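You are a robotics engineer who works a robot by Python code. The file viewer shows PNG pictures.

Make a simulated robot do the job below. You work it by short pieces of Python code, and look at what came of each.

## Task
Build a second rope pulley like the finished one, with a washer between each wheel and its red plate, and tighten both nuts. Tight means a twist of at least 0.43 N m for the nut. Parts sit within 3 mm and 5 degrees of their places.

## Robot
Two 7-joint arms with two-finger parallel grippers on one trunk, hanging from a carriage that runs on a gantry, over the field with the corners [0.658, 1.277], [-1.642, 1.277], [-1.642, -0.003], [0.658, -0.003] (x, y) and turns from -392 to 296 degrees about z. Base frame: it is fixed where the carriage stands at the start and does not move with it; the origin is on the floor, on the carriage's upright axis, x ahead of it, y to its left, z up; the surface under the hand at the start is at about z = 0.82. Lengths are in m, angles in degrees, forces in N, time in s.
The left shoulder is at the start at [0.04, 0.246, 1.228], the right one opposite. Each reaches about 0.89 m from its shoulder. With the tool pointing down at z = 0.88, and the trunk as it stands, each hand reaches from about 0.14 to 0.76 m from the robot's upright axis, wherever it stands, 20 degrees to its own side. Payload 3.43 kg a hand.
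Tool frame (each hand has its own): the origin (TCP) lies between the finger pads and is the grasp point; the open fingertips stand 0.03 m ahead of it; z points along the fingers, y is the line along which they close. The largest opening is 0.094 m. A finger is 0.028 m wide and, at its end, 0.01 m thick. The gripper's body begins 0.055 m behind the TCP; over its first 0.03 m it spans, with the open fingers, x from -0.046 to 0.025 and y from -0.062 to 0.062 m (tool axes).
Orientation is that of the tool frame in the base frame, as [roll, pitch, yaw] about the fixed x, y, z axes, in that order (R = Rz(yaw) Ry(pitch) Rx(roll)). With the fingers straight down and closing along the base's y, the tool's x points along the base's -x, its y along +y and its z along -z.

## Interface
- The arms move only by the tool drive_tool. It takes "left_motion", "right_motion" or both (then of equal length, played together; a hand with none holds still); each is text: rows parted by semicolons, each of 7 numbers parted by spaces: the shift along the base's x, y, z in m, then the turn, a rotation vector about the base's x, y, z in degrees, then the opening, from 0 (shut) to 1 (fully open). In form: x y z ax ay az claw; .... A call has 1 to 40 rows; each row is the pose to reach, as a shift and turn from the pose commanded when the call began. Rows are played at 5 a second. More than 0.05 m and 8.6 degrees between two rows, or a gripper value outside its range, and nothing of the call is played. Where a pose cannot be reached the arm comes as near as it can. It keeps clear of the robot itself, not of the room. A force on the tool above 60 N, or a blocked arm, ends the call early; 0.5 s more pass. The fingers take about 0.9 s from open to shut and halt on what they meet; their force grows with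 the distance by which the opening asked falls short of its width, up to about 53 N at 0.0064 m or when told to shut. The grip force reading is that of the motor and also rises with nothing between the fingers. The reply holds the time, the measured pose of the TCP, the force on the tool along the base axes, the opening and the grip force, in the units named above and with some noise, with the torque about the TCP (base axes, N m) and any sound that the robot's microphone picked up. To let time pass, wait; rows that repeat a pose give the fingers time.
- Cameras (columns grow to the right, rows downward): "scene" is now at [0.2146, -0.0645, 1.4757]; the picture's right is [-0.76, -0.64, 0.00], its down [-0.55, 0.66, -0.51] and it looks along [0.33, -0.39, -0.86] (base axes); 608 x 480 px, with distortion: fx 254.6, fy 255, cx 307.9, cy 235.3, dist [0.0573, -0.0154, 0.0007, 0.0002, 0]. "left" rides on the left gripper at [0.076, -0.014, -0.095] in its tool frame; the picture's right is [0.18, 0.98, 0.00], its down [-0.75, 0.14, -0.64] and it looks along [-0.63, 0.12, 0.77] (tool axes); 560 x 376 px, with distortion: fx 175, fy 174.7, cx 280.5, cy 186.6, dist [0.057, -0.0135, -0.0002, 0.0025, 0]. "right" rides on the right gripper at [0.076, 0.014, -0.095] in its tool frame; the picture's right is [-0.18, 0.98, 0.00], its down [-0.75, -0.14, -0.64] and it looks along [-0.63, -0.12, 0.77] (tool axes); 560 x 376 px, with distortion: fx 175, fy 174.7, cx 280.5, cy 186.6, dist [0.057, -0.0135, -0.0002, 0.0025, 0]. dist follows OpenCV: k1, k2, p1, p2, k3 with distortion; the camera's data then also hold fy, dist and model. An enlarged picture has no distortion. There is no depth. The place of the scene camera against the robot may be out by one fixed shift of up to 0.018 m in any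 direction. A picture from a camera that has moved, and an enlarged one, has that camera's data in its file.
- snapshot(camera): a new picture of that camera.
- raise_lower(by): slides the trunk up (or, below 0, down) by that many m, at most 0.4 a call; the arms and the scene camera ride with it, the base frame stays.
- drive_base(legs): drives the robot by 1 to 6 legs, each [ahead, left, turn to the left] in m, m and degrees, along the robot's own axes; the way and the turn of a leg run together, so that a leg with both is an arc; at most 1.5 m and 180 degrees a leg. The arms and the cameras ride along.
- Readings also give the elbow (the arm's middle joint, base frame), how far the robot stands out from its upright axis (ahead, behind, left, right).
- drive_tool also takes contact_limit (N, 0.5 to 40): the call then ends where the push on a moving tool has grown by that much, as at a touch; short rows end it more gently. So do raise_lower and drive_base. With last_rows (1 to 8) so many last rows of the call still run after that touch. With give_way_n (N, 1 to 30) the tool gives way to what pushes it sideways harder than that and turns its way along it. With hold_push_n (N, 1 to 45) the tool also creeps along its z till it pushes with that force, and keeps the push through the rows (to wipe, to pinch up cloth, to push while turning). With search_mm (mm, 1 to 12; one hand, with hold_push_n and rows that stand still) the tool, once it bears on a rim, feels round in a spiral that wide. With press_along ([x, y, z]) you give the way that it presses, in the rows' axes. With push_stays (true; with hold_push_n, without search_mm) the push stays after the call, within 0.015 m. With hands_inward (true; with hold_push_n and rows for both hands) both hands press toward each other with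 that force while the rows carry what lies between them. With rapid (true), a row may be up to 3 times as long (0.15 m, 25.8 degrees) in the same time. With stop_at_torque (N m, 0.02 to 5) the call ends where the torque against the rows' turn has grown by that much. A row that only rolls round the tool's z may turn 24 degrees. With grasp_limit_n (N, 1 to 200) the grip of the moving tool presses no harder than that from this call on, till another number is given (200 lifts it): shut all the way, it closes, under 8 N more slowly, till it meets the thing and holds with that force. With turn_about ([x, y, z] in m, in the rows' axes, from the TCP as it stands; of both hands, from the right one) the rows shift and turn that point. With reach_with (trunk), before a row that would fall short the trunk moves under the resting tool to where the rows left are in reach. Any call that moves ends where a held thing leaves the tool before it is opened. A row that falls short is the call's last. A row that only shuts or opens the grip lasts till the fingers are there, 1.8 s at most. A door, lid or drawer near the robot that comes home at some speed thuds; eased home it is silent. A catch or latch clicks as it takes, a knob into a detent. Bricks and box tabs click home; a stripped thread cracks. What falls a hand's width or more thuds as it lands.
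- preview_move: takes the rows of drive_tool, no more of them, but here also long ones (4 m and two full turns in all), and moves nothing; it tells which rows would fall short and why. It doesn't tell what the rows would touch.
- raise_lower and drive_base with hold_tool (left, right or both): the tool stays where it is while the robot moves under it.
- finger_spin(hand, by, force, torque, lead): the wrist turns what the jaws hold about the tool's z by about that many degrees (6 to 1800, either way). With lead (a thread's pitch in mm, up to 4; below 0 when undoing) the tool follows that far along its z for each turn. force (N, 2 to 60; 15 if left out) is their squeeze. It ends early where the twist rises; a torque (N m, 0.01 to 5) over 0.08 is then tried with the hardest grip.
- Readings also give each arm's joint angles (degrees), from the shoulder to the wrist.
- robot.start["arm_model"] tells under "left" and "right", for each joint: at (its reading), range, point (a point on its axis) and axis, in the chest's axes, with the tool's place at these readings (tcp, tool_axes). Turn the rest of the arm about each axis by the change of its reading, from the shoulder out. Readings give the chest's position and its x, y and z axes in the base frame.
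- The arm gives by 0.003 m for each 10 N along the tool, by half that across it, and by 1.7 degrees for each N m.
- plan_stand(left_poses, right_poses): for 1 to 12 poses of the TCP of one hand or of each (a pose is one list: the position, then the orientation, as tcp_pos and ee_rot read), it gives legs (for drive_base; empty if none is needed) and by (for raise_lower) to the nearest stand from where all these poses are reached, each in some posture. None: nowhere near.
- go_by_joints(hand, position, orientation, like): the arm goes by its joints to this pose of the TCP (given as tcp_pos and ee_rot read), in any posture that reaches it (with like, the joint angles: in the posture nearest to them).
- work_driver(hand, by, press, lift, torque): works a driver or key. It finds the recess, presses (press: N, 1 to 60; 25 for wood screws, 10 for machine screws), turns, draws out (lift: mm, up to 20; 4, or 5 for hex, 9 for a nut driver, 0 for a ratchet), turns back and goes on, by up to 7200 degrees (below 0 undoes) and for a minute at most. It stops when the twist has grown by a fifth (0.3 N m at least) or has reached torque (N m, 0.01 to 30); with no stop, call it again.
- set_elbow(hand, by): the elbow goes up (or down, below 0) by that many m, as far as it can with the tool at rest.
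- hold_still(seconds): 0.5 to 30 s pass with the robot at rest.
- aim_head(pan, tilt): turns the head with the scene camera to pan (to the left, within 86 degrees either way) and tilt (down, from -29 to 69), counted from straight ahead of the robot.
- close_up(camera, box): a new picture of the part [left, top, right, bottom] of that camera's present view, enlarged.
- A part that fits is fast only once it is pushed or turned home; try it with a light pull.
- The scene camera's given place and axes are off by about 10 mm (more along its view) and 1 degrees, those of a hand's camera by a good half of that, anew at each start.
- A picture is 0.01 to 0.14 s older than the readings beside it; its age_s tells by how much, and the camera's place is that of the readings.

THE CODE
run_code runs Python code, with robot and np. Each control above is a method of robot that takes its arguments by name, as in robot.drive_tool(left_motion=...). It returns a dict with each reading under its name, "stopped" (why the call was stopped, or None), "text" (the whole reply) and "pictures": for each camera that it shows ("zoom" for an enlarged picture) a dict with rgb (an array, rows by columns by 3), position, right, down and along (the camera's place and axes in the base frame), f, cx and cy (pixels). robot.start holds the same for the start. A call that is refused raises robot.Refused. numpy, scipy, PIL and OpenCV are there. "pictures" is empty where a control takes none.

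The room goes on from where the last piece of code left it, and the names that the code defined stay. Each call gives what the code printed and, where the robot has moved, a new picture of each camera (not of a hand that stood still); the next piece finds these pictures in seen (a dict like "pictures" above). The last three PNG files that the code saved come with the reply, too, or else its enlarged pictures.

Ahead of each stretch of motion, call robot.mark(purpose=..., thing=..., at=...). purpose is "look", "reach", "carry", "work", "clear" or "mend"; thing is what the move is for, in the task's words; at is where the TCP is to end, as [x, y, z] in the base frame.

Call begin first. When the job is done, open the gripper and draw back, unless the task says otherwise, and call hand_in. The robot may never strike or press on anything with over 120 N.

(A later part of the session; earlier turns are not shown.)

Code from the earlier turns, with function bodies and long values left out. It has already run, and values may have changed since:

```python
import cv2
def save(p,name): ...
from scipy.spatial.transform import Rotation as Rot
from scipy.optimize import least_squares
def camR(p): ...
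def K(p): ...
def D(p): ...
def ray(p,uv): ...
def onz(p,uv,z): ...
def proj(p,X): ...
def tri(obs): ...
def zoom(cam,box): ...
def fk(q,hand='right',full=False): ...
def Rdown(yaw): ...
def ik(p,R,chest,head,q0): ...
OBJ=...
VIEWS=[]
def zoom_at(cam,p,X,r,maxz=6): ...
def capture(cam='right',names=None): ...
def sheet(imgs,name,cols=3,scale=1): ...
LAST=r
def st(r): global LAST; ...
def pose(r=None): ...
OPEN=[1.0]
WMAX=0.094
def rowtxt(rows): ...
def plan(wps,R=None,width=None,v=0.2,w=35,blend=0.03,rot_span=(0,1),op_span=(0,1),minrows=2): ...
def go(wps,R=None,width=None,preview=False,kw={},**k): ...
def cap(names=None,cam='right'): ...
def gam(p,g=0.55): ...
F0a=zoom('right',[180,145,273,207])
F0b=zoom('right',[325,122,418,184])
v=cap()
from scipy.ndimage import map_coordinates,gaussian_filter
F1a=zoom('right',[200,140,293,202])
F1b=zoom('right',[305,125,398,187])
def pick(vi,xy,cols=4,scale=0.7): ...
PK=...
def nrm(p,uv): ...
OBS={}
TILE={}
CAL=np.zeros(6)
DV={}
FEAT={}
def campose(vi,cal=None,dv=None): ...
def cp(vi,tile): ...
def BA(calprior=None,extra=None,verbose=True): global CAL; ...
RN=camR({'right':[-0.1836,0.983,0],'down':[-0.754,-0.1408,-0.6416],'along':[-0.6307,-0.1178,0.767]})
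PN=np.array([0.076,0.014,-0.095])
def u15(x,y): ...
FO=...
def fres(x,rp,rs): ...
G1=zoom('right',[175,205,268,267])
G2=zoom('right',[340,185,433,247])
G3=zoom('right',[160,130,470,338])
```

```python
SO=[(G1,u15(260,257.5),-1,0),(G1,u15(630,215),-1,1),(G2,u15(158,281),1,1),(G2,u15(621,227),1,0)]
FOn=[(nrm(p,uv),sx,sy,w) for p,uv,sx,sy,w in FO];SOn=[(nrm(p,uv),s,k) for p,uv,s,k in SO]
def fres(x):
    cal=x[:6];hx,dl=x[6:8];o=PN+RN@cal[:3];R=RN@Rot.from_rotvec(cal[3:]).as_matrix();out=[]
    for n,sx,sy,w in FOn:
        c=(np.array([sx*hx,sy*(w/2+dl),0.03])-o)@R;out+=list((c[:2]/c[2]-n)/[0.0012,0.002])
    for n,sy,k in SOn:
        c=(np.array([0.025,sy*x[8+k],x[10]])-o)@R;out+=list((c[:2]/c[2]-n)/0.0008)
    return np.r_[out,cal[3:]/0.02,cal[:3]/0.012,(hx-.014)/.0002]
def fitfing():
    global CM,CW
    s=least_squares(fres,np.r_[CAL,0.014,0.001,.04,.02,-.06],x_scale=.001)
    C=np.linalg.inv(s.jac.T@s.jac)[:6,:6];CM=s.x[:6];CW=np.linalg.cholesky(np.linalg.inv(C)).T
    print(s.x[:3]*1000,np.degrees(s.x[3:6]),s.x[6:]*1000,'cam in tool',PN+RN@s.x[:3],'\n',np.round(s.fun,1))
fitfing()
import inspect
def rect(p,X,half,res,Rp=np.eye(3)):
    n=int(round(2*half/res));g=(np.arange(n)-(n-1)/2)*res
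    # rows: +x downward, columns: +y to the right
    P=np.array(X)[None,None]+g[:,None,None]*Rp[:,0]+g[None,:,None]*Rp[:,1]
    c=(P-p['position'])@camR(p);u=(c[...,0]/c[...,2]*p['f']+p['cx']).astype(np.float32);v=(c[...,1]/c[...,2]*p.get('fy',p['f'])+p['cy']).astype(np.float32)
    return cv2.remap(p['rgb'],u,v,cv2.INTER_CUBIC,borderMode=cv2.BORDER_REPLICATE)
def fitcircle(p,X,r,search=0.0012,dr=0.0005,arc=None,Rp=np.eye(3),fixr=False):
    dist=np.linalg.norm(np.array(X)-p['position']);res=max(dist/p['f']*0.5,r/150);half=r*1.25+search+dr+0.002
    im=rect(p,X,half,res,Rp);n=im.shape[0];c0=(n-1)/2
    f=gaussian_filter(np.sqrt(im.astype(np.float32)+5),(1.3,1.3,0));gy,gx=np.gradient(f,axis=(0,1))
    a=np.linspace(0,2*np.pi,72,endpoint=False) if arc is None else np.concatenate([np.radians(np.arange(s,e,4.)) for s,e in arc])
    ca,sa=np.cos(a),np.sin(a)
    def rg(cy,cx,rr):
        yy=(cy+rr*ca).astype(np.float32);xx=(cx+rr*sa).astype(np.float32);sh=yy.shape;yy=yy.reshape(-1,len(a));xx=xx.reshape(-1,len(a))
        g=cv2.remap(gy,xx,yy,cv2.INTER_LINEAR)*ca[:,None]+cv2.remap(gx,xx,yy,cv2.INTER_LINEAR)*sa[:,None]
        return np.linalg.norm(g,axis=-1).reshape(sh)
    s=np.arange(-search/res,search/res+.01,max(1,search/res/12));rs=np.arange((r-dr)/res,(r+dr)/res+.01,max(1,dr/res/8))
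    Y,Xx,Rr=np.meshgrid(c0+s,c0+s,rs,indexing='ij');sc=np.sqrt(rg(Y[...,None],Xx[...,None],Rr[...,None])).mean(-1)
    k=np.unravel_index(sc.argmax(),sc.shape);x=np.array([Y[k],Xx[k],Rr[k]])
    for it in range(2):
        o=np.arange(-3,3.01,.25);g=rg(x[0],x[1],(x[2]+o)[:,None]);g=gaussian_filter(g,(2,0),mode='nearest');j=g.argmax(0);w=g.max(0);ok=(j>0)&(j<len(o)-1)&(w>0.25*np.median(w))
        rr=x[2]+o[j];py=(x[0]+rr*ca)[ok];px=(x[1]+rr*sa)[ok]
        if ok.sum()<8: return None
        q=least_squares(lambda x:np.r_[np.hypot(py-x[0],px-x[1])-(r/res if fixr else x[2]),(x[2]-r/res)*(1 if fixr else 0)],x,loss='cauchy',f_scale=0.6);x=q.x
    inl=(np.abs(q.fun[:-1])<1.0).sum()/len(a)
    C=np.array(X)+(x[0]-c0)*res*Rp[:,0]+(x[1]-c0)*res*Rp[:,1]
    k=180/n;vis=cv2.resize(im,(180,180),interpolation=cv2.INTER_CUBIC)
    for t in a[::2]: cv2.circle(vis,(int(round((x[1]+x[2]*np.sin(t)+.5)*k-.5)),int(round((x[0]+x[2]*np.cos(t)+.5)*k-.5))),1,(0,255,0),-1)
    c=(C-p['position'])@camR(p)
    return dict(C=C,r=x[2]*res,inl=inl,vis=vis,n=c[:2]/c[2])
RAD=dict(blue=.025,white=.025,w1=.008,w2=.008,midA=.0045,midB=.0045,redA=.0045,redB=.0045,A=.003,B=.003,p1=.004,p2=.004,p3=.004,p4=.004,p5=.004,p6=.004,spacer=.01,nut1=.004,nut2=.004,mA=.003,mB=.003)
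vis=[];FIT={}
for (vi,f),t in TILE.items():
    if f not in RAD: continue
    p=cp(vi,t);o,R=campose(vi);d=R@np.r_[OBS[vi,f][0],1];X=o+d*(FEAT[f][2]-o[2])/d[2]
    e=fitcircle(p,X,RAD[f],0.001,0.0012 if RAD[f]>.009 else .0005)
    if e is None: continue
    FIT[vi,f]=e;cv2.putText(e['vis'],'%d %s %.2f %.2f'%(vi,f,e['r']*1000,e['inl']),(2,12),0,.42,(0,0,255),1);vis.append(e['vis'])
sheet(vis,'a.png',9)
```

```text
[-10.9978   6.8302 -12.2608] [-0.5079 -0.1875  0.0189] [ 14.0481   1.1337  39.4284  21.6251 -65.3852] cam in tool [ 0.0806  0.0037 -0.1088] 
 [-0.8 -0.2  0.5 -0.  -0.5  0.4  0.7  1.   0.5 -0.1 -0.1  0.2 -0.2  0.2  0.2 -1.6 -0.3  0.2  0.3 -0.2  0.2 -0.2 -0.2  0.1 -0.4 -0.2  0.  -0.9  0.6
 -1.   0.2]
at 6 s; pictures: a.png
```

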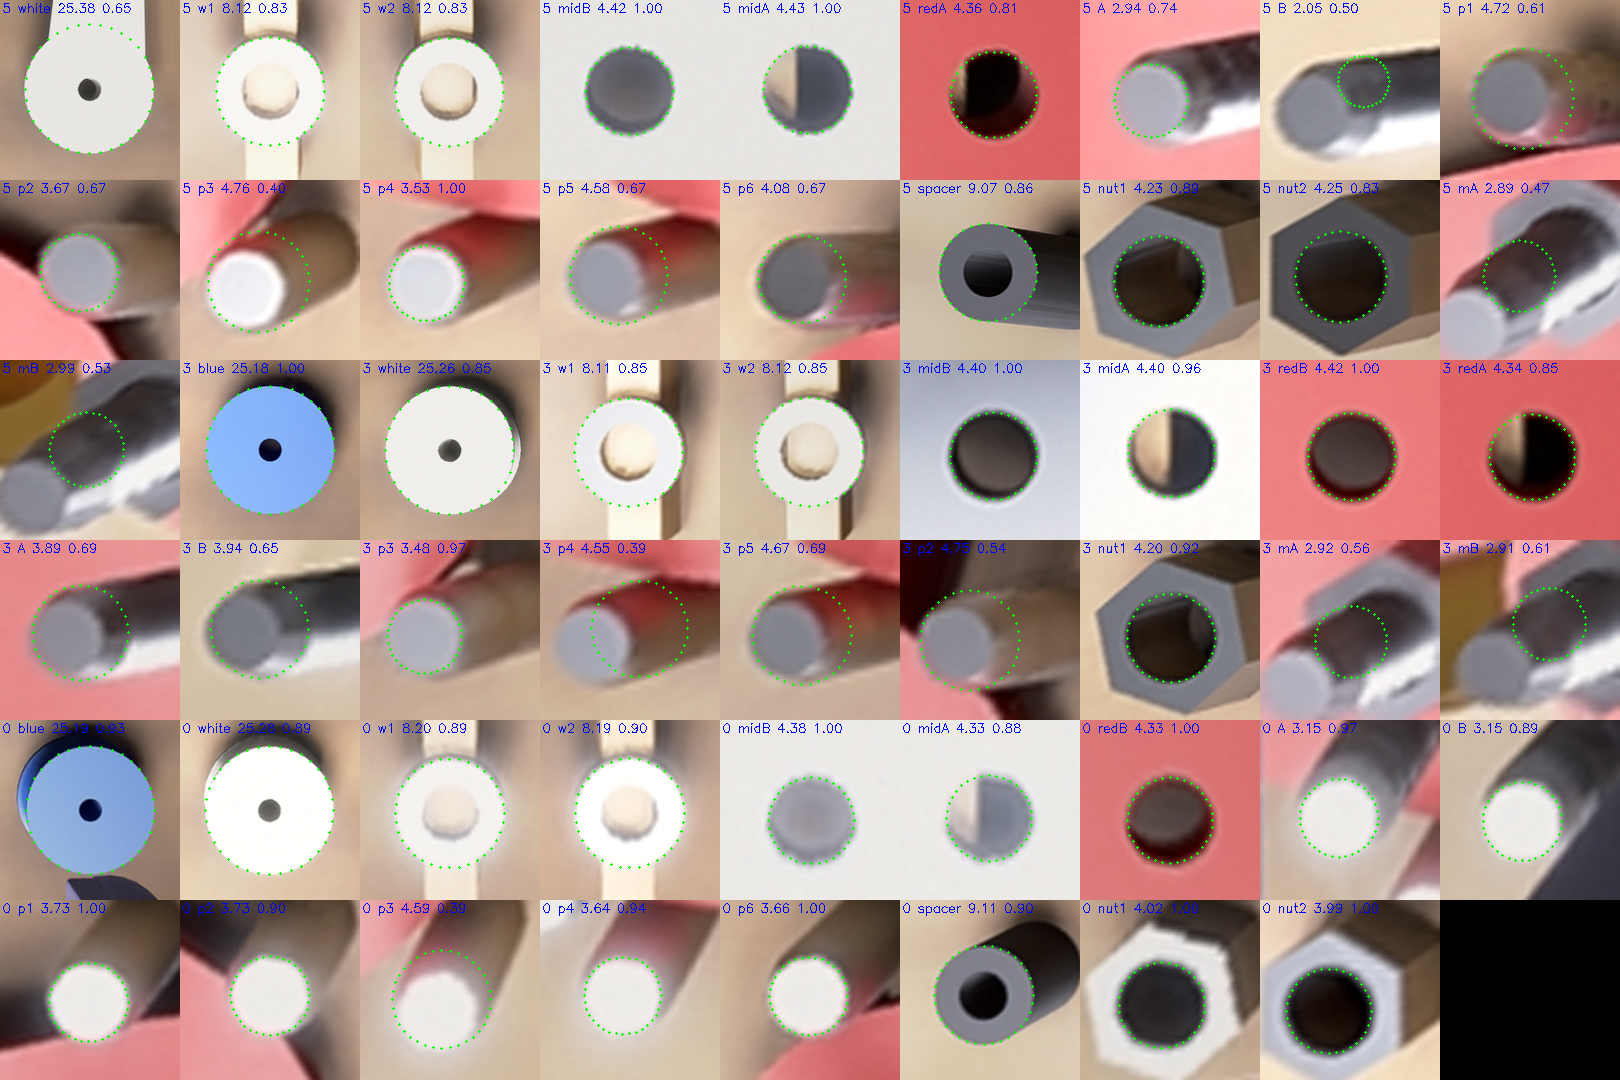

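```python
RAD.update(midA=.0044,midB=.0044,redA=.0044,redB=.0044,A=.00295,B=.00295,mA=.00295,mB=.00295,spacer=.009,nut1=.00415,nut2=.00415,**{'p%d'%i:.0035 for i in range(1,7)})
def BA(extra=None,verbose=True,show=None):
    global CAL
    vs=sorted({k[0] for k in OBS});cnt={}
    for k in OBS: cnt[k[1]]=cnt.get(k[1],0)+1
    fs=[f for f in cnt if cnt[f]>=2]
    for f in fs:
        if f not in FEAT:
            A=np.zeros((3,3));b=np.zeros(3)
            for (vi,g),(n,s) in OBS.items():
                if g==f:
                    o,R=campose(vi);d=R@np.r_[n,1];d/=np.linalg.norm(d);M=np.eye(3)-np.outer(d,d);A+=M;b+=M@o
            FEAT[f]=np.linalg.solve(A,b)
    x0=np.r_[CAL,np.concatenate([DV.get(v,np.zeros(6)) for v in vs]),np.concatenate([FEAT[f] for f in fs])]
    by={v:[(fs.index(f),n,s) for (vi,f),(n,s) in OBS.items() if vi==v and f in fs] for v in vs}
    by={v:(np.array([a[0] for a in l],int),np.array([np.r_[a[1],1]/np.linalg.norm(np.r_[a[1],1]) for a in l]).reshape(-1,3),np.array([a[2] for a in l])) for v,l in by.items()}
    def res(x,det=False):
        cal=x[:6];dv=x[6:6+6*len(vs)].reshape(-1,6);X=x[6+6*len(vs):].reshape(-1,3)
        out=[CW@(cal-CM)*0.7,(dv/np.r_[[.0006]*3,[.0015]*3]).ravel()];dd={}
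        Rc=Rot.from_rotvec(cal[3:]).as_matrix();Rd=Rot.from_rotvec(dv[:,3:]).as_matrix()
        for i,v in enumerate(vs):
            R0=VIEWS[v]['_R'];o=VIEWS[v]['full']['position']+R0@cal[:3]+dv[i,:3];R=Rd[i]@R0@Rc
            idx,n,s=by[v];c=(X[idx]-o)@R;L=np.linalg.norm(c,axis=1)[:,None];e=c/L-n
            ee=e/s[:,None];m=np.linalg.norm(ee,axis=1)[:,None];ee=ee/(1+(m/2)**2)**.35
            out.append(ee.ravel())
            if det: dd[v]={fs[j]:round(float(np.linalg.norm(e[k])*L[k,0]*1000),2) for k,j in enumerate(idx)}
        if extra: out.append(extra(dict(zip(fs,X))))
        return dd if det else np.concatenate(out)
    for v in vs: campose(v)
    s=least_squares(res,x0,x_scale=0.001,max_nfev=40);x=s.x;CAL=x[:6]
    sd=np.sqrt(np.diag(np.linalg.pinv(s.jac.T@s.jac)))
    for i,v in enumerate(vs): DV[v]=x[6+6*i:12+6*i]
    for j,f in enumerate(fs): FEAT[f]=x[6+6*len(vs)+3*j:][:3]
    print('cost',round(s.cost,1),'n',len(OBS),'CAL',CAL[:3]*1000,np.degrees(CAL[3:]),'sd',sd[:3]*1000,np.degrees(sd[3:6]),'cam in tool',PN+RN@CAL[:3])
    if verbose:
        dd=res(x,True)
        for v in (vs if verbose is True else vs[-verbose:]): print(v,np.round(DV[v][:3]*1000,2),np.round(np.degrees(DV[v][3:]),2),dd[v])
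        for j,f in enumerate(fs):
            if show is None or f in show: print(f,FEAT[f],end=' | ')
        print()
GOOD=set()
vis=[]
for (vi,f),t in TILE.items():
    if f not in RAD: continue
    p=cp(vi,t);o,R=campose(vi);d=R@np.r_[OBS[vi,f][0],1];X=o+d*(FEAT[f][2]-o[2])/d[2]
    if f in('mA','mB'): X=X+[.004,-.004,0]
    if (vi,f)==(5,'B'): X=X+[.0015,-.0025,0]
    if (vi,f)==(3,'p4'): X=X+[.0015,-.0035,0]
    e=fitcircle(p,X,RAD[f],0.0014,0.0003 if RAD[f]>.009 else .0001)
    if e is None: continue
    ok=abs(e['r']-RAD[f])<0.00025+RAD[f]*.01 and e['inl']>.6
    if ok: OBS[vi,f]=(e['n'],0.0005);GOOD.add((vi,f))
    else: OBS[vi,f]=(OBS[vi,f][0],0.01)
    cv2.putText(e['vis'],'%d %s %.2f %.2f'%(vi,f,e['r']*1000,e['inl']),(2,12),0,.42,(0,0,255) if ok else (255,0,0),1);vis.append(e['vis'])
sheet(vis,'a.png',9)
def EX(F):
    o=[(F['blue'][2]-F['white'][2]),(F['w1'][2]-F['w2'][2]),F['midA'][2]-F['midB'][2],F['redA'][2]-F['redB'][2],F['nut1'][2]-F['nut2'][2]]+[F['p1'][2]-F['p%d'%i][2] for i in range(2,7)]
    o+=[np.linalg.norm(F['midA']-F['midB'])-.06,np.linalg.norm(F['redA']-F['redB'])-.06]
    return np.array(o)/0.0001
BA(EX)
```

```text
cost 4.9 n 59 CAL [-11.0541   6.4046 -12.9772] [-0.6982 -0.1908  0.0411] sd [0.1522 0.5589 1.4476] [0.1674 0.0735 0.0721] cam in tool [ 0.0814  0.0038 -0.1091]
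0 [ 0.01  0.07 -0.07] [ 0.04 -0.07 -0.01] {'blue': 0.09, 'white': 0.13, 'w1': 0.06, 'w2': 0.02, 'midB': 0.16, 'midA': 0.1, 'redB': 0.15, 'eyeH': 0.45, 'eyeR': 0.39, 'A': 0.08, 'B': 0.04, 'p1': 0.01, 'p2': 0.11, 'p3': 0.11, 'p4': 0.12, 'p6': 0.11, 'spacer': 0.02, 'nut1': 0.02, 'nut2': 0.09}
3 [-0.01 -0.42  0.12] [-0.04  0.03 -0.01] {'blue': 0.06, 'white': 0.12, 'w1': 0.09, 'w2': 0.05, 'midB': 0.06, 'midA': 0.02, 'redB': 0.07, 'redA': 0.05, 'eyeH': 0.22, 'eyeR': 0.14, 'A': 0.06, 'B': 1.56, 'p3': 0.06, 'p4': 0.2, 'p5': 0.06, 'p2': 3.15, 'nut1': 0.05, 'mA': 0.02, 'mB': 0.11}
5 [-0.    0.35 -0.05] [-0.05  0.04  0.02] {'white': 0.08, 'w1': 0.04, 'w2': 0.02, 'midB': 0.04, 'midA': 0.05, 'redA': 0.05, 'eyeR': 0.27, 'eyeH': 0.37, 'A': 0.01, 'B': 0.02, 'p1': 1.81, 'p2': 0.04, 'p3': 0.03, 'p4': 0.06, 'p5': 0.02, 'p6': 0.04, 'spacer': 0.01, 'nut1': 0.01, 'nut2': 0.05, 'mA': 0.01, 'mB': 0.05}
white [ 0.451  -0.3262  0.8531] | w1 [ 0.5395 -0.3823  0.8486] | w2 [ 0.5395 -0.322   0.8486] | midB [ 0.6345 -0.4072  0.8493] | midA [ 0.6345 -0.3472  0.8493] | redA [ 0.6344 -0.2068  0.8504] | eyeR [ 0.5106 -0.1327  0.8309] | eyeH [ 0.4805 -0.1167  0.8381] | A [ 0.4792 -0.4976  0.898 ] | B [ 0.4792 -0.5578  0.8979] | p1 [ 0.4458 -0.5052  0.8552] | p2 [ 0.455  -0.4734  0.8552] | p3 [ 0.5034 -0.4733  0.8552] | p4 [ 0.5126 -0.5049  0.8552] | p5 [ 0.4999 -0.5621  0.8552] | p6 [ 0.4583 -0.5623  0.8552] | spacer [ 0.4121 -0.6253  0.8545] | nut1 [ 0.5246 -0.6142  0.8451] | nut2 [ 0.5156 -0.7055  0.8451] | mA [ 0.6297 -0.6279  0.8977] | mB [ 0.6301 -0.6888  0.8972] | blue [ 0.449  -0.2217  0.8531] | redB [ 0.6343 -0.2668  0.8504] |
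at 6 s; pictures: a.png
```

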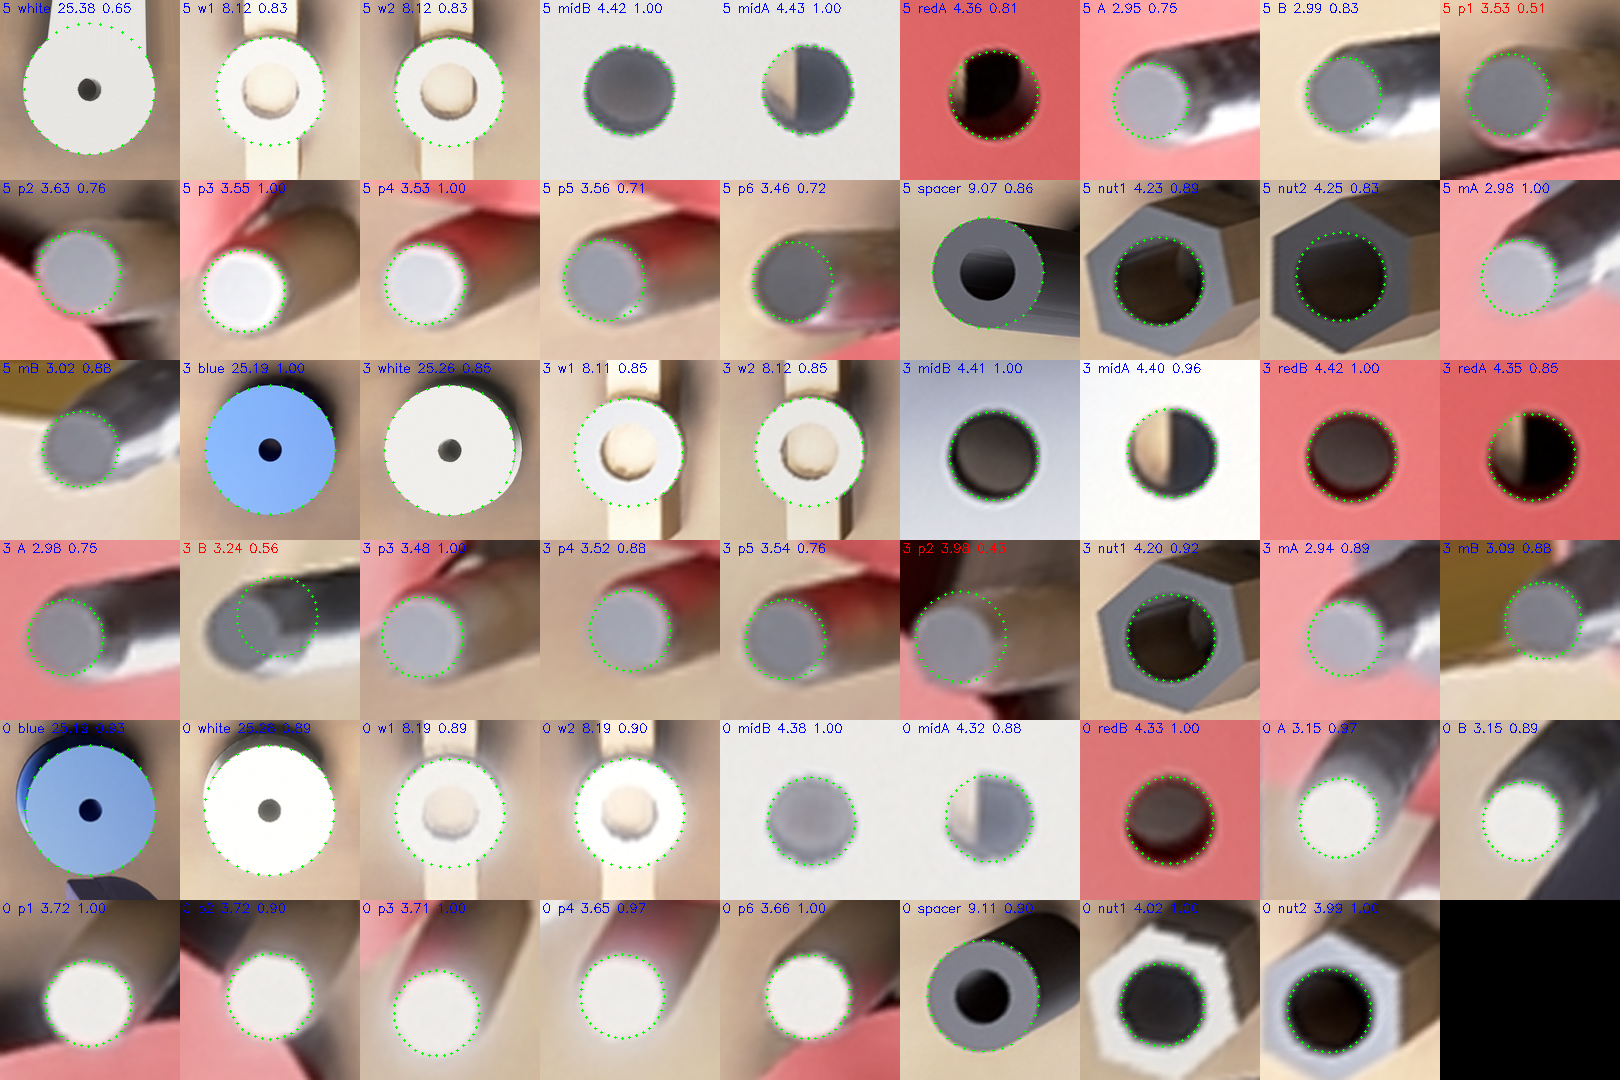

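```python
def upd_obj():
    for n,fs in dict(blue=['blue'],white=['white'],w1=['w1'],w2=['w2'],mid=['midA','midA','midB'],red=['redA','redA','redB'],eye=['eyeR','eyeH'],spacer=['spacer'],nut1=['nut1'],nut2=['nut2']).items():
        if n in OBJ: OBJ[n]=(np.mean([FEAT[f] for f in fs],0),OBJ[n][1])
    OBJ['jig']=([0.479,-0.517,0.865],.06);OBJ['model']=([0.63,-0.67,0.87],.08)
    OBJ['A']=(FEAT['A']-[0,0,.003],.012);OBJ['B']=(FEAT['B']-[0,0,.003],.012)
upd_obj()
OBJ['w1']=(OBJ['w1'][0],.015);OBJ['w2']=(OBJ['w2'][0],.015);OBJ['blue']=(OBJ['blue'][0],.03);OBJ['white']=(OBJ['white'][0],.03)
FT=dict(blue='blue',white='white',w1='w1',w2='w2',midA='mid',midB='mid',redA='red',redB='red',A='A',B='B',spacer='spacer',nut1='nut1',nut2='nut2',mA='model',mB='model',**{'p%d'%i:'jig' for i in range(1,7)})
def autofit(vi,feats=None,search=0.0014,name='f.png',mininl=.62):
    vis=[]
    for f,t in FT.items():
        if t not in VIEWS[vi]['z'] or (feats and f not in feats): continue
        p=cp(vi,t);uv=proj(p,FEAT[f])[0]
        if not(0<uv[0]<560 and 0<uv[1]<376): continue
        e=fitcircle(p,FEAT[f],RAD[f],search,0.0003 if RAD[f]>.007 else .0001)
        if e is None: continue
        ok=abs(e['r']-RAD[f])<0.00018+RAD[f]*.01 and e['inl']>mininl
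        dist=np.linalg.norm(FEAT[f]-p['position'])
        if ok: OBS[vi,f]=(e['n'],max(0.0004,0.0001/dist))
        else: OBS.pop((vi,f),None)
        cv2.putText(e['vis'],'%d %s %.2f %.2f'%(vi,f,e['r']*1000,e['inl']),(2,12),0,.42,(0,0,255) if ok else (255,0,0),1);vis.append(e['vis'])
    if vis: sheet(vis,name,8)
go([[0.5395,-0.3823,0.905]],Rdown(180),0.028)
v=cap();vi=len(VIEWS)-1
F2=zoom('right',[235,125,365,212]);F2r=LAST
autofit(vi)
sheet([gam(F2)],'a.png',1,2.5)
sheet([v['z']['model'],v['z']['jig']],'b.png',2,1.4)
```

```text
t 6.9 pos [0.5374, -0.3825, 0.9039] rot [179.6, -0.2, -179.9] F [0.4, -0.9, 0.5] T [0.05, -0.05, -0.01] w 0.0281 gf 0.0 
  q [3.7, 108.3, -33.2, 109.0, -56.6, 8.7, 130.6] chest [0.0196, 0.0044, 1.2286] stopped: None
  > right joints allow a turn about the tool's z of: [40.0, -320.0]
view 6 right ['w1', 'w2', 'mid', 'red', 'jig', 'nut1', 'model', 'A']
at 7 s; pictures: scene, right, f.png, a.png, b.png
```

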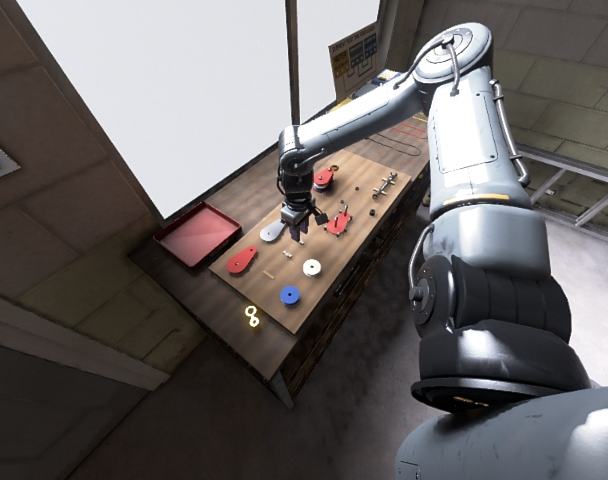

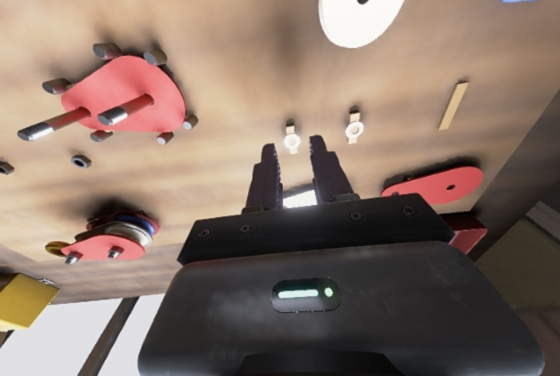

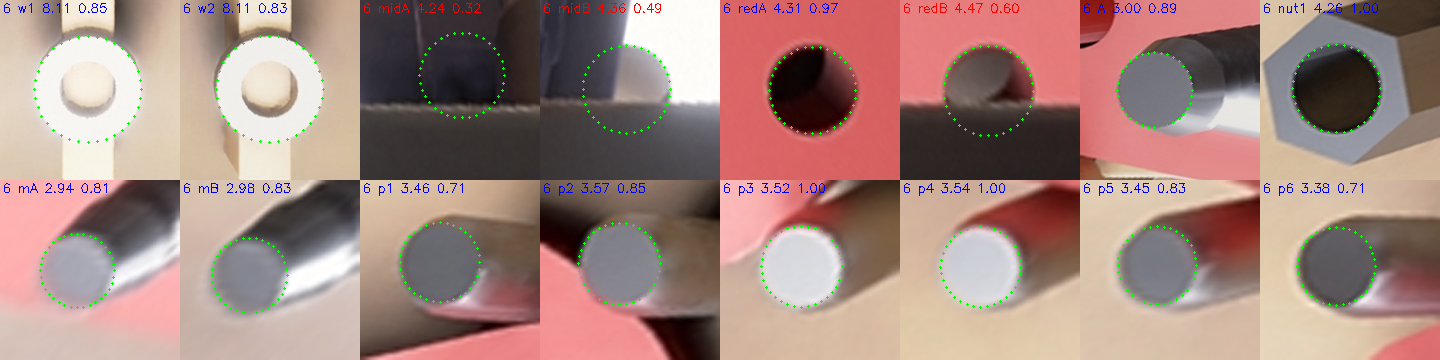

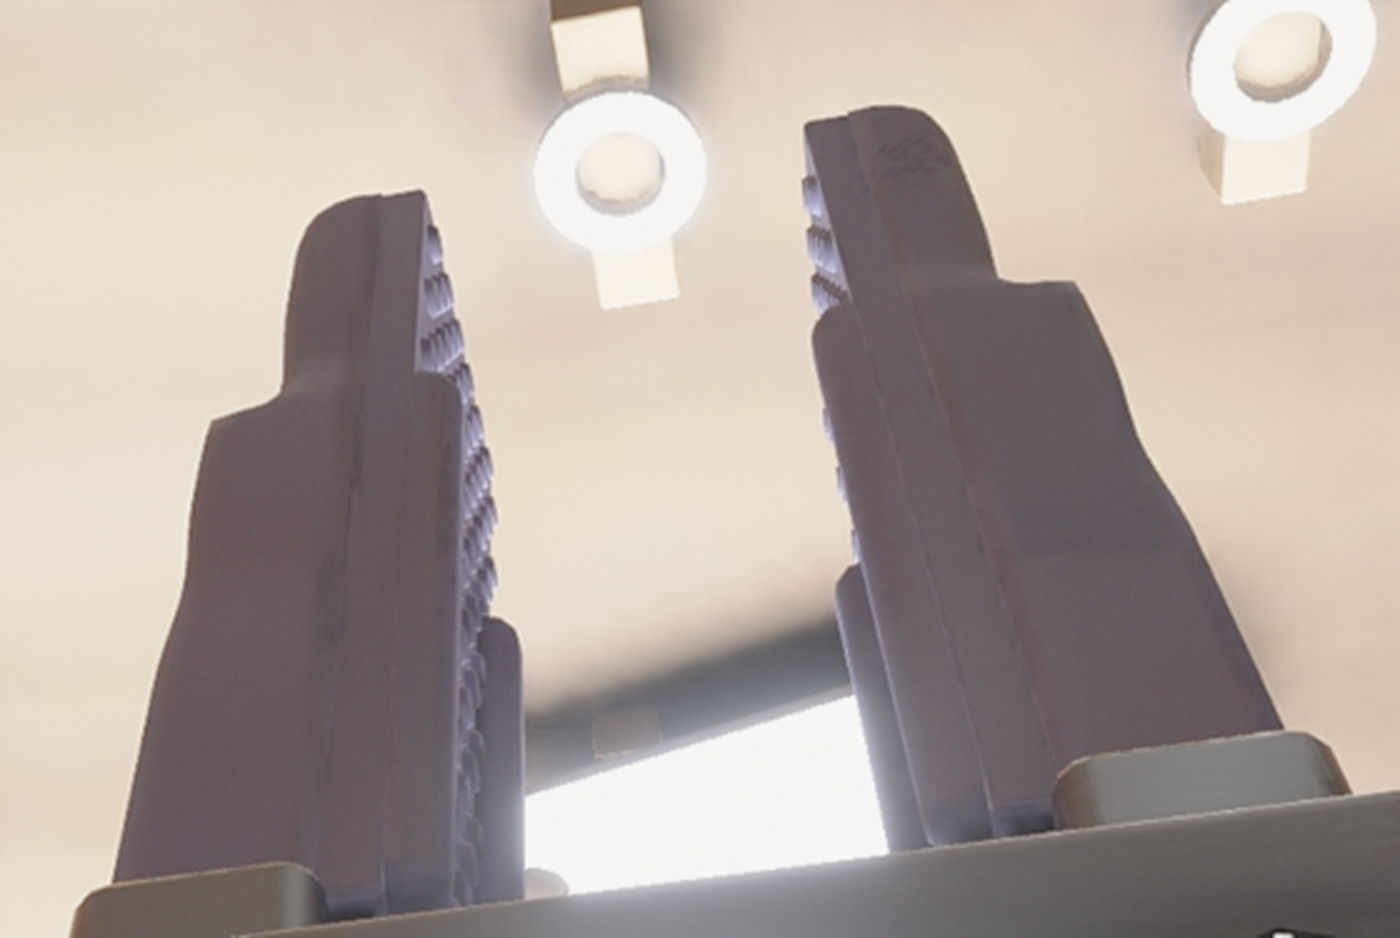

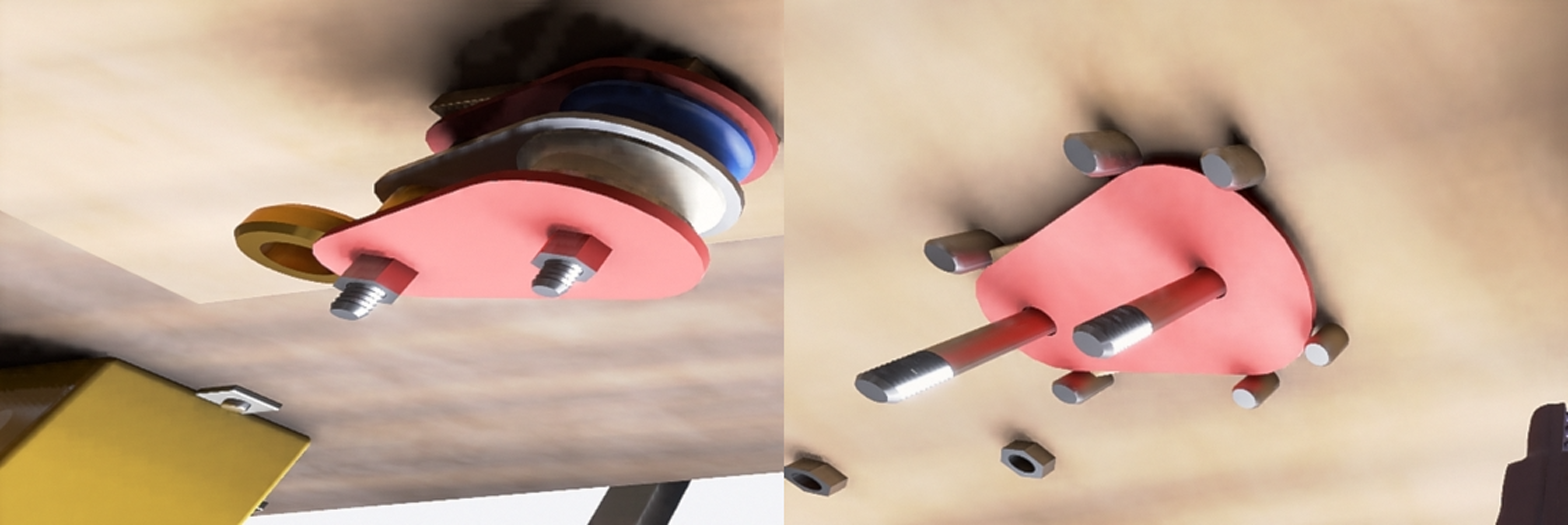

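```python
def us(x,y,s): return ((x+.5)/s-.5,(y+.5)/s-.5)
FOn+= [(nrm(F2,us(426,189,2.5)),1,-1,.0281),(nrm(F2,us(804,122,2.5)),1,1,.0281)]
fitfing();BA(EX,1)
def toolpose(vi):
    o,R=campose(vi);Rct=RN@Rot.from_rotvec(CAL[3:]).as_matrix();Rt=R@Rct.T
    return o-Rt@(PN+RN@CAL[:3]),Rt
for k in (0,3,5,6):
    a,b=toolpose(k);r=VIEWS[k]['r'];c,d=fk(r['right_joint angles']);C=np.array(r['chest axes']).T
    print(k,a,Rot.from_matrix(b).as_euler('xyz',degrees=True).round(2),'read',r['right_tcp_pos'],r['right_ee_rot'],'fk',C@c+r['chest position'],Rot.from_matrix(C@d).as_euler('xyz',degrees=True).round(2))
```

```text
[-10.9335   6.8032 -11.3579] [-0.4652 -0.1914  0.0109] [ 13.9884   0.8894  39.0534  21.4194 -65.046 ] cam in tool [ 0.08    0.0036 -0.1081] 
 [-0.8 -0.3  0.4  0.  -0.3  0.3  0.9  1.1  0.9 -0.2  0.4  0.2 -0.6  0.1 -0.1 -1.5 -0.8  0.1  0.2  0.3 -0.3  0.2  0.3 -0.2  0.2 -0.2 -0.2  0.2 -0.4
 -0.2  0.  -0.9  0.6 -0.9 -0.1]
cost 8.9 n 72 CAL [-10.9708   6.1512 -11.8817] [-0.7251 -0.2021  0.0434] sd [0.1352 0.4335 0.9662] [0.1319 0.0687 0.0707] cam in tool [ 0.0809  0.0037 -0.1081]
6 [ 0.14  0.27 -0.42] [-0.01 -0.06 -0.01] {'w1': 0.02, 'w2': 0.01, 'redA': 0.01, 'A': 0.14, 'nut1': 0.01, 'mA': 0.01, 'mB': 0.02, 'p1': 0.02, 'p2': 0.06, 'p3': 0.02, 'p4': 0.04, 'p5': 0.06, 'p6': 0.03}
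white [ 0.4515 -0.3263  0.8526] | w1 [ 0.5399 -0.3824  0.8481] | w2 [ 0.5399 -0.3222  0.8481] | midB [ 0.6349 -0.4073  0.8487] | midA [ 0.6349 -0.3473  0.8487] | redA [ 0.6348 -0.2071  0.8498] | eyeR [ 0.511  -0.1331  0.8303] | eyeH [ 0.4809 -0.117   0.8375] | A [ 0.4797 -0.4976  0.8976] | B [ 0.4796 -0.5577  0.8975] | p1 [ 0.4461 -0.5051  0.8548] | p2 [ 0.4554 -0.4735  0.8548] | p3 [ 0.5037 -0.4733  0.8548] | p4 [ 0.5129 -0.5049  0.8548] | p5 [ 0.5002 -0.5621  0.8548] | p6 [ 0.4588 -0.5623  0.8548] | spacer [ 0.4126 -0.6252  0.8541] | nut1 [ 0.525  -0.614   0.8448] | nut2 [ 0.5159 -0.7053  0.8448] | mA [ 0.6303 -0.6284  0.8968] | mB [ 0.6304 -0.6888  0.8967] | blue [ 0.4495 -0.222   0.8526] | redB [ 0.6347 -0.2671  0.8498] | 
0 [ 0.3562 -0.3687  1.1601] [179.98   0.03 180.  ] read [0.3557, -0.3685, 1.1582] [-180.0, 0.0, -180.0] fk [ 0.3547 -0.3689  1.1582] [179.96  -0.02 179.99]
3 [ 0.4988 -0.1784  1.1599] [ 179.97    0.04 -154.98] read [0.4985, -0.1796, 1.1588] [-180.0, -0.1, -155.0] fk [ 0.4981 -0.1802  1.1584] [ 179.96   -0.02 -154.99]
5 [ 0.5324 -0.3649  1.0006] [-179.77    0.15  179.99] read [0.5322, -0.365, 1.0003] [-179.6, 0.1, 180.0] fk [ 0.5318 -0.3656  0.9999] [-179.73    0.16  179.96]
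6 [ 0.5392 -0.3826  0.9049] [ 179.51   -0.15 -180.  ] read [0.5374, -0.3825, 0.9039] [179.6, -0.2, -179.9] fk [ 0.5388 -0.3832  0.9041] [179.57  -0.08 179.91]
at 7 s; pictures: none, as the robot has not moved
```

```python
EST=list(toolpose(6))
def readpose(r=None):
    r=r or LAST;c,d=fk(r['right_joint angles']);C=np.array(r['chest axes']).T
    return (C@c+r['chest position'])*0.6+0.4*np.array(r['right_tcp_pos'])+[.0006,.0004,.0006],Rot.from_matrix(C@d).as_matrix()
def pose(r=None): return EST[0].copy(),EST[1].copy()
def play(rows,**kw):
    rows=np.array(rows,float);p0,R0=pose()
    r=robot.drive_tool(right_motion=rowtxt(rows),**kw);OPEN[0]=rows[-1,6];st(r)
    if r['stopped'] or 'hold_push_n' in kw or 'give_way_n' in kw: EST[:]=readpose()
    else: EST[:]=[p0+rows[-1,:3],Rot.from_rotvec(np.radians(rows[-1,3:6])).as_matrix()@R0]
    print('  est',EST[0],'readpose',readpose()[0]);return r
def go(wps,R=None,width=None,preview=False,kw={},then=None,hold=0,**k):
    rows=plan(wps,R,width,**k)
    if hold: rows=np.vstack([rows]+[rows[-1]]*hold)
    if then is not None: rows=np.vstack([rows,rows[-1],np.r_[rows[-1,:6],then/WMAX]])
    if preview:
        print(len(rows),robot.preview_move(right_motion=rowtxt(rows))['text']);return
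    return play(rows,**kw)
def grip(width,force=None):
    return play([[0,0,0,0,0,0,width/WMAX]],**({} if force is None else dict(grasp_limit_n=force)))
T=np.r_[FEAT['w1'][:2],0.8735]
robot.mark(purpose='reach',thing='washer',at=list(T))
go([T],Rdown(180),v=0.06,then=0,kw=dict(grasp_limit_n=15))
def hand_zoom(box=[247,128,340,190]): return zoom('right',box)
v=cap(['w1','w2','jig','A','nut1','model','red']);vi=len(VIEWS)-1;v['z']['hand']=hand_zoom()
sheet([v['z']['hand']],'a.png',1,2)
```

```text
t 9.2 pos [0.5386, -0.3816, 0.8729] rot [180.0, 0.1, -179.9] F [0.3, -0.2, -0.7] T [-0.01, 0.03, 0.0] w 0.0152 gf 12.5 
  q [1.1, 103.8, -32.3, 106.9, -56.4, 4.7, 129.2] chest [0.0197, 0.0043, 1.2286] stopped: None
  > right_mean force: [-0.09, -0.02, -0.11]
  > right joints allow a turn about the tool's z of: [40.0, -330.0]
  est [ 0.5399 -0.3824  0.8735] readpose [ 0.5393 -0.3817  0.8733]
view 7 right ['w1', 'w2', 'jig', 'A', 'nut1', 'model', 'red']
at 9 s; pictures: scene, right, a.png
```

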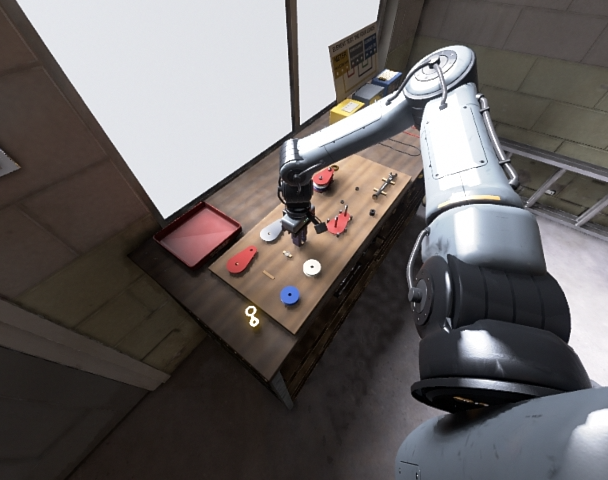

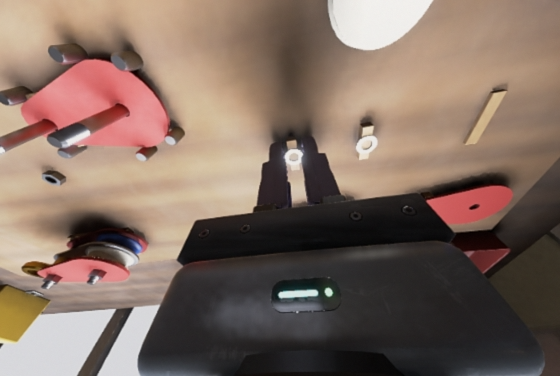

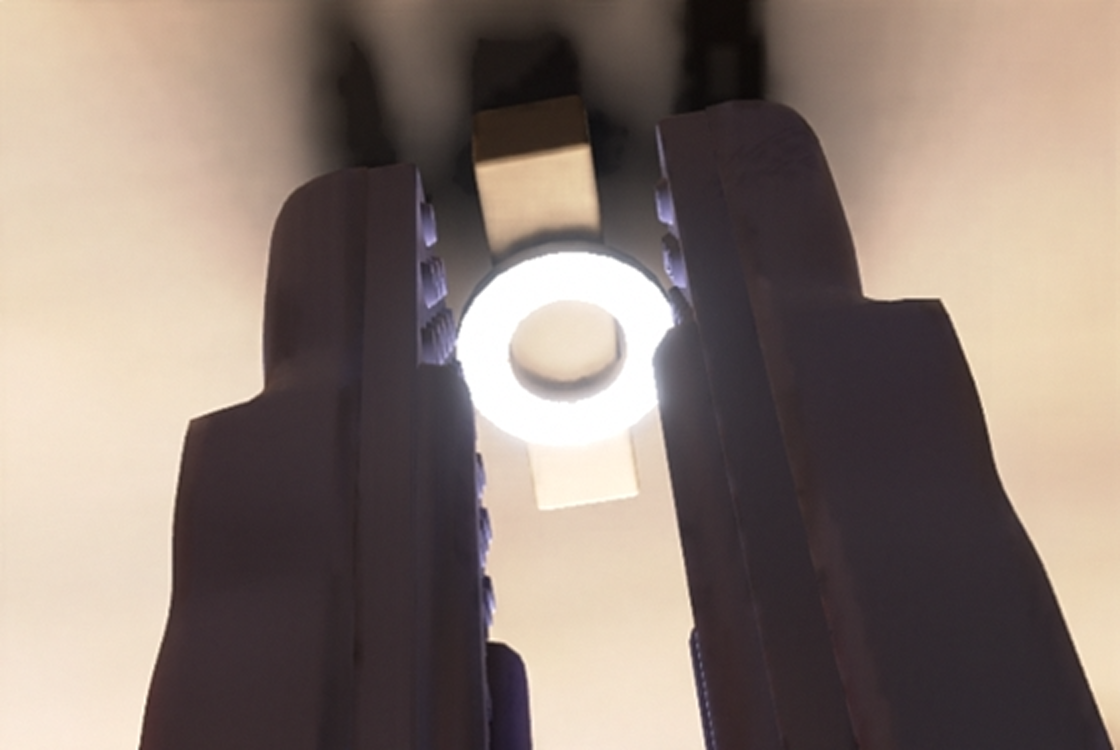

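```python
def locate(vi,feats=None,search=0.0014,full=False,name='f.png'):
    autofit(vi,feats,search,name)
    if full: BA(EX,1)
    else:
        l=[(f,n,s) for (v,f),(n,s) in OBS.items() if v==vi]
        X=np.array([FEAT[a[0]] for a in l]);n=np.array([np.r_[a[1],1]/np.linalg.norm(np.r_[a[1],1]) for a in l]);s=np.array([a[2] for a in l])
        def res(dv,det=False):
            o,R=campose(vi,None,dv);c=(X-o)@R;L=np.linalg.norm(c,axis=1)[:,None];e=c/L-n
            if det: return {a[0]:round(float(np.linalg.norm(e[k])*L[k,0]*1000),2) for k,a in enumerate(l)}
            ee=e/s[:,None];m=np.linalg.norm(ee,axis=1)[:,None]
            return np.r_[dv/np.r_[[.0006]*3,[.0015]*3],(ee/(1+(m/2)**2)**.35).ravel()]
        q=least_squares(res,np.zeros(6),x_scale=.001);DV[vi]=q.x;print('dv',q.x[:3]*1000,np.degrees(q.x[3:]),res(q.x,True))
    a,b=toolpose(vi);print('tool',a,Rot.from_matrix(b).as_euler('xyz',degrees=True).round(2),'minus est mm',(a-EST[0])*1000);EST[:]=[a,b]
def inhand(vi,tile,loc,r,search=0.002,dr=0.0002,arc=None,Rp=None):
    a,b=toolpose(vi);e=fitcircle(cp(vi,tile),a+b@np.array(loc),r,search,dr,arc,Rp=np.eye(3) if Rp is None else Rp)
    e['loc']=b.T@(e['C']-a);print('in hand mm',np.round(e['loc']*1000,2),'r %.2f inl %.2f'%(e['r']*1000,e['inl']),'world',e['C']);return e
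def taken(tile,*fs):
    OBJ.pop(tile,None)
    for f in fs: FT.pop(f,None)
taken('w1','w1')
locate(vi,full=True)
a,b=toolpose(vi);e=inhand(vi,'hand',b.T@(FEAT['w1']-a),.008);e2=inhand(vi,'hand',e['loc'],.0042);H=e2['loc']
T=FEAT['A']+[0,0,.022]-Rdown(180)@H
robot.mark(purpose='carry',thing='washer',at=[FEAT['A'][0],FEAT['A'][1],0.879])
p0=EST[0]
go([p0+[0,0,.085],T+[0,0,.012],T],Rdown(180),v=0.15,hold=1)
v=cap(['jig','A','B','nut1','nut2','spacer','model','w2','white']);vi=len(VIEWS)-1;v['z']['hand']=hand_zoom([247,118,340,180])
locate(vi,full=True)
e3=inhand(vi,'hand',H,.008);e4=inhand(vi,'hand',H,.0042)
sheet([v['z']['hand']],'a.png',1,2);sheet([x['vis'] for x in (e,e2,e3,e4)],'b.png',4)
```

```text
cost 12.1 n 82 CAL [-10.9653   6.3196 -11.8335] [-0.6627 -0.2005  0.0345] sd [0.1333 0.3973 0.9626] [0.116  0.0673 0.0702] cam in tool [ 0.0807  0.0037 -0.1081]
7 [ 0.62 -0.55 -0.55] [-0.03  0.02  0.04] {'w2': 0.01, 'redA': 0.02, 'A': 0.01, 'nut1': 0.05, 'p1': 0.02, 'p2': 0.06, 'p3': 0.01, 'p4': 0.0, 'p5': 0.01, 'p6': 0.03}
white [ 0.4511 -0.3261  0.8531] | w1 [ 0.5394 -0.3821  0.8486] | w2 [ 0.5394 -0.322   0.8486] | midB [ 0.6343 -0.4071  0.849 ] | midA [ 0.6343 -0.3471  0.849 ] | redA [ 0.6342 -0.207   0.8502] | eyeR [ 0.5106 -0.1331  0.8309] | eyeH [ 0.4805 -0.1171  0.8381] | A [ 0.4793 -0.4972  0.8981] | B [ 0.4792 -0.5572  0.8979] | p1 [ 0.4457 -0.5047  0.8552] | p2 [ 0.4549 -0.4732  0.8552] | p3 [ 0.5033 -0.4729  0.8552] | p4 [ 0.5125 -0.5045  0.8552] | p5 [ 0.4997 -0.5616  0.8552] | p6 [ 0.4584 -0.5618  0.8552] | spacer [ 0.4122 -0.6245  0.8547] | nut1 [ 0.5244 -0.6133  0.8454] | nut2 [ 0.5154 -0.7044  0.8454] | mA [ 0.6297 -0.6278  0.8971] | mB [ 0.6298 -0.6881  0.897 ] | blue [ 0.4491 -0.2219  0.8531] | redB [ 0.6341 -0.267   0.8502] | 
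tool [ 0.5392 -0.3818  0.8738] [179.91   0.17 179.97] minus est mm [-0.6775  0.5581  0.3476]
in hand mm [-0.22 -0.04 25.24] r 8.08 inl 0.53 world [ 0.5395 -0.3818  0.8486]
in hand mm [-0.2  -0.05 25.24] r 4.25 inl 0.92 world [ 0.5395 -0.3819  0.8486]
t 11.6 pos [0.4795, -0.4979, 0.9449] rot [179.9, 0.1, -179.9] F [-0.2, -0.6, 0.1] T [0.01, -0.01, -0.01] w 0.0152 gf 12.2 
  q [18.3, 124.3, -61.4, 109.5, -43.4, 19.0, 118.8] chest [0.0197, 0.0043, 1.2281] stopped: None
  > right joints allow a turn about the tool's z of: [60.0, -310.0]
  est [ 0.4791 -0.4971  0.9453] readpose [ 0.4801 -0.4977  0.9453]
view 8 right ['jig', 'A', 'B', 'nut1', 'nut2', 'spacer', 'model', 'w2', 'white']
cost 15.0 n 93 CAL [-10.9437   6.1544 -11.8468] [-0.7208 -0.2154  0.0605] sd [0.1286 0.3757 0.9614] [0.1061 0.0641 0.0675] cam in tool [ 0.0808  0.0038 -0.108 ]
8 [ 0.39 -0.06  0.58] [ 0.01 -0.06 -0.01] {'white': 0.01, 'w2': 0.07, 'A': 0.04, 'B': 0.01, 'spacer': 0.03, 'nut1': 0.05, 'nut2': 0.02, 'p1': 0.04, 'p2': 0.03, 'p5': 0.09, 'p6': 0.05}
white [ 0.4511 -0.3261  0.8529] | w1 [ 0.5394 -0.3822  0.8484] | w2 [ 0.5394 -0.322   0.8484] | midB [ 0.6343 -0.4072  0.8489] | midA [ 0.6343 -0.3472  0.8489] | redA [ 0.6343 -0.207   0.8501] | eyeR [ 0.5107 -0.1331  0.8307] | eyeH [ 0.4806 -0.117   0.8379] | A [ 0.4792 -0.4972  0.8978] | B [ 0.479  -0.5572  0.8978] | p1 [ 0.4456 -0.5047  0.855 ] | p2 [ 0.4549 -0.4731  0.855 ] | p3 [ 0.5032 -0.473   0.855 ] | p4 [ 0.5124 -0.5045  0.855 ] | p5 [ 0.4996 -0.5618  0.855 ] | p6 [ 0.4583 -0.5618  0.855 ] | spacer [ 0.4121 -0.6243  0.8546] | nut1 [ 0.5242 -0.6133  0.8453] | nut2 [ 0.5151 -0.7044  0.8453] | mA [ 0.6295 -0.6278  0.8971] | mB [ 0.6295 -0.6881  0.897 ] | blue [ 0.4492 -0.2218  0.8529] | redB [ 0.6342 -0.267   0.8501] | 
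tool [ 0.4799 -0.4972  0.9455] [179.89   0.16 179.96] minus est mm [ 0.7599 -0.1082  0.1828]
in hand mm [-0.09 -0.06 25.24] r 7.99 inl 0.43 world [ 0.48   -0.4972  0.9202]
in hand mm [-0.18 -0.05 25.24] r 4.28 inl 0.93 world [ 0.4801 -0.4972  0.9202]
at 12 s; pictures: scene, right, f.png, a.png, b.png
```

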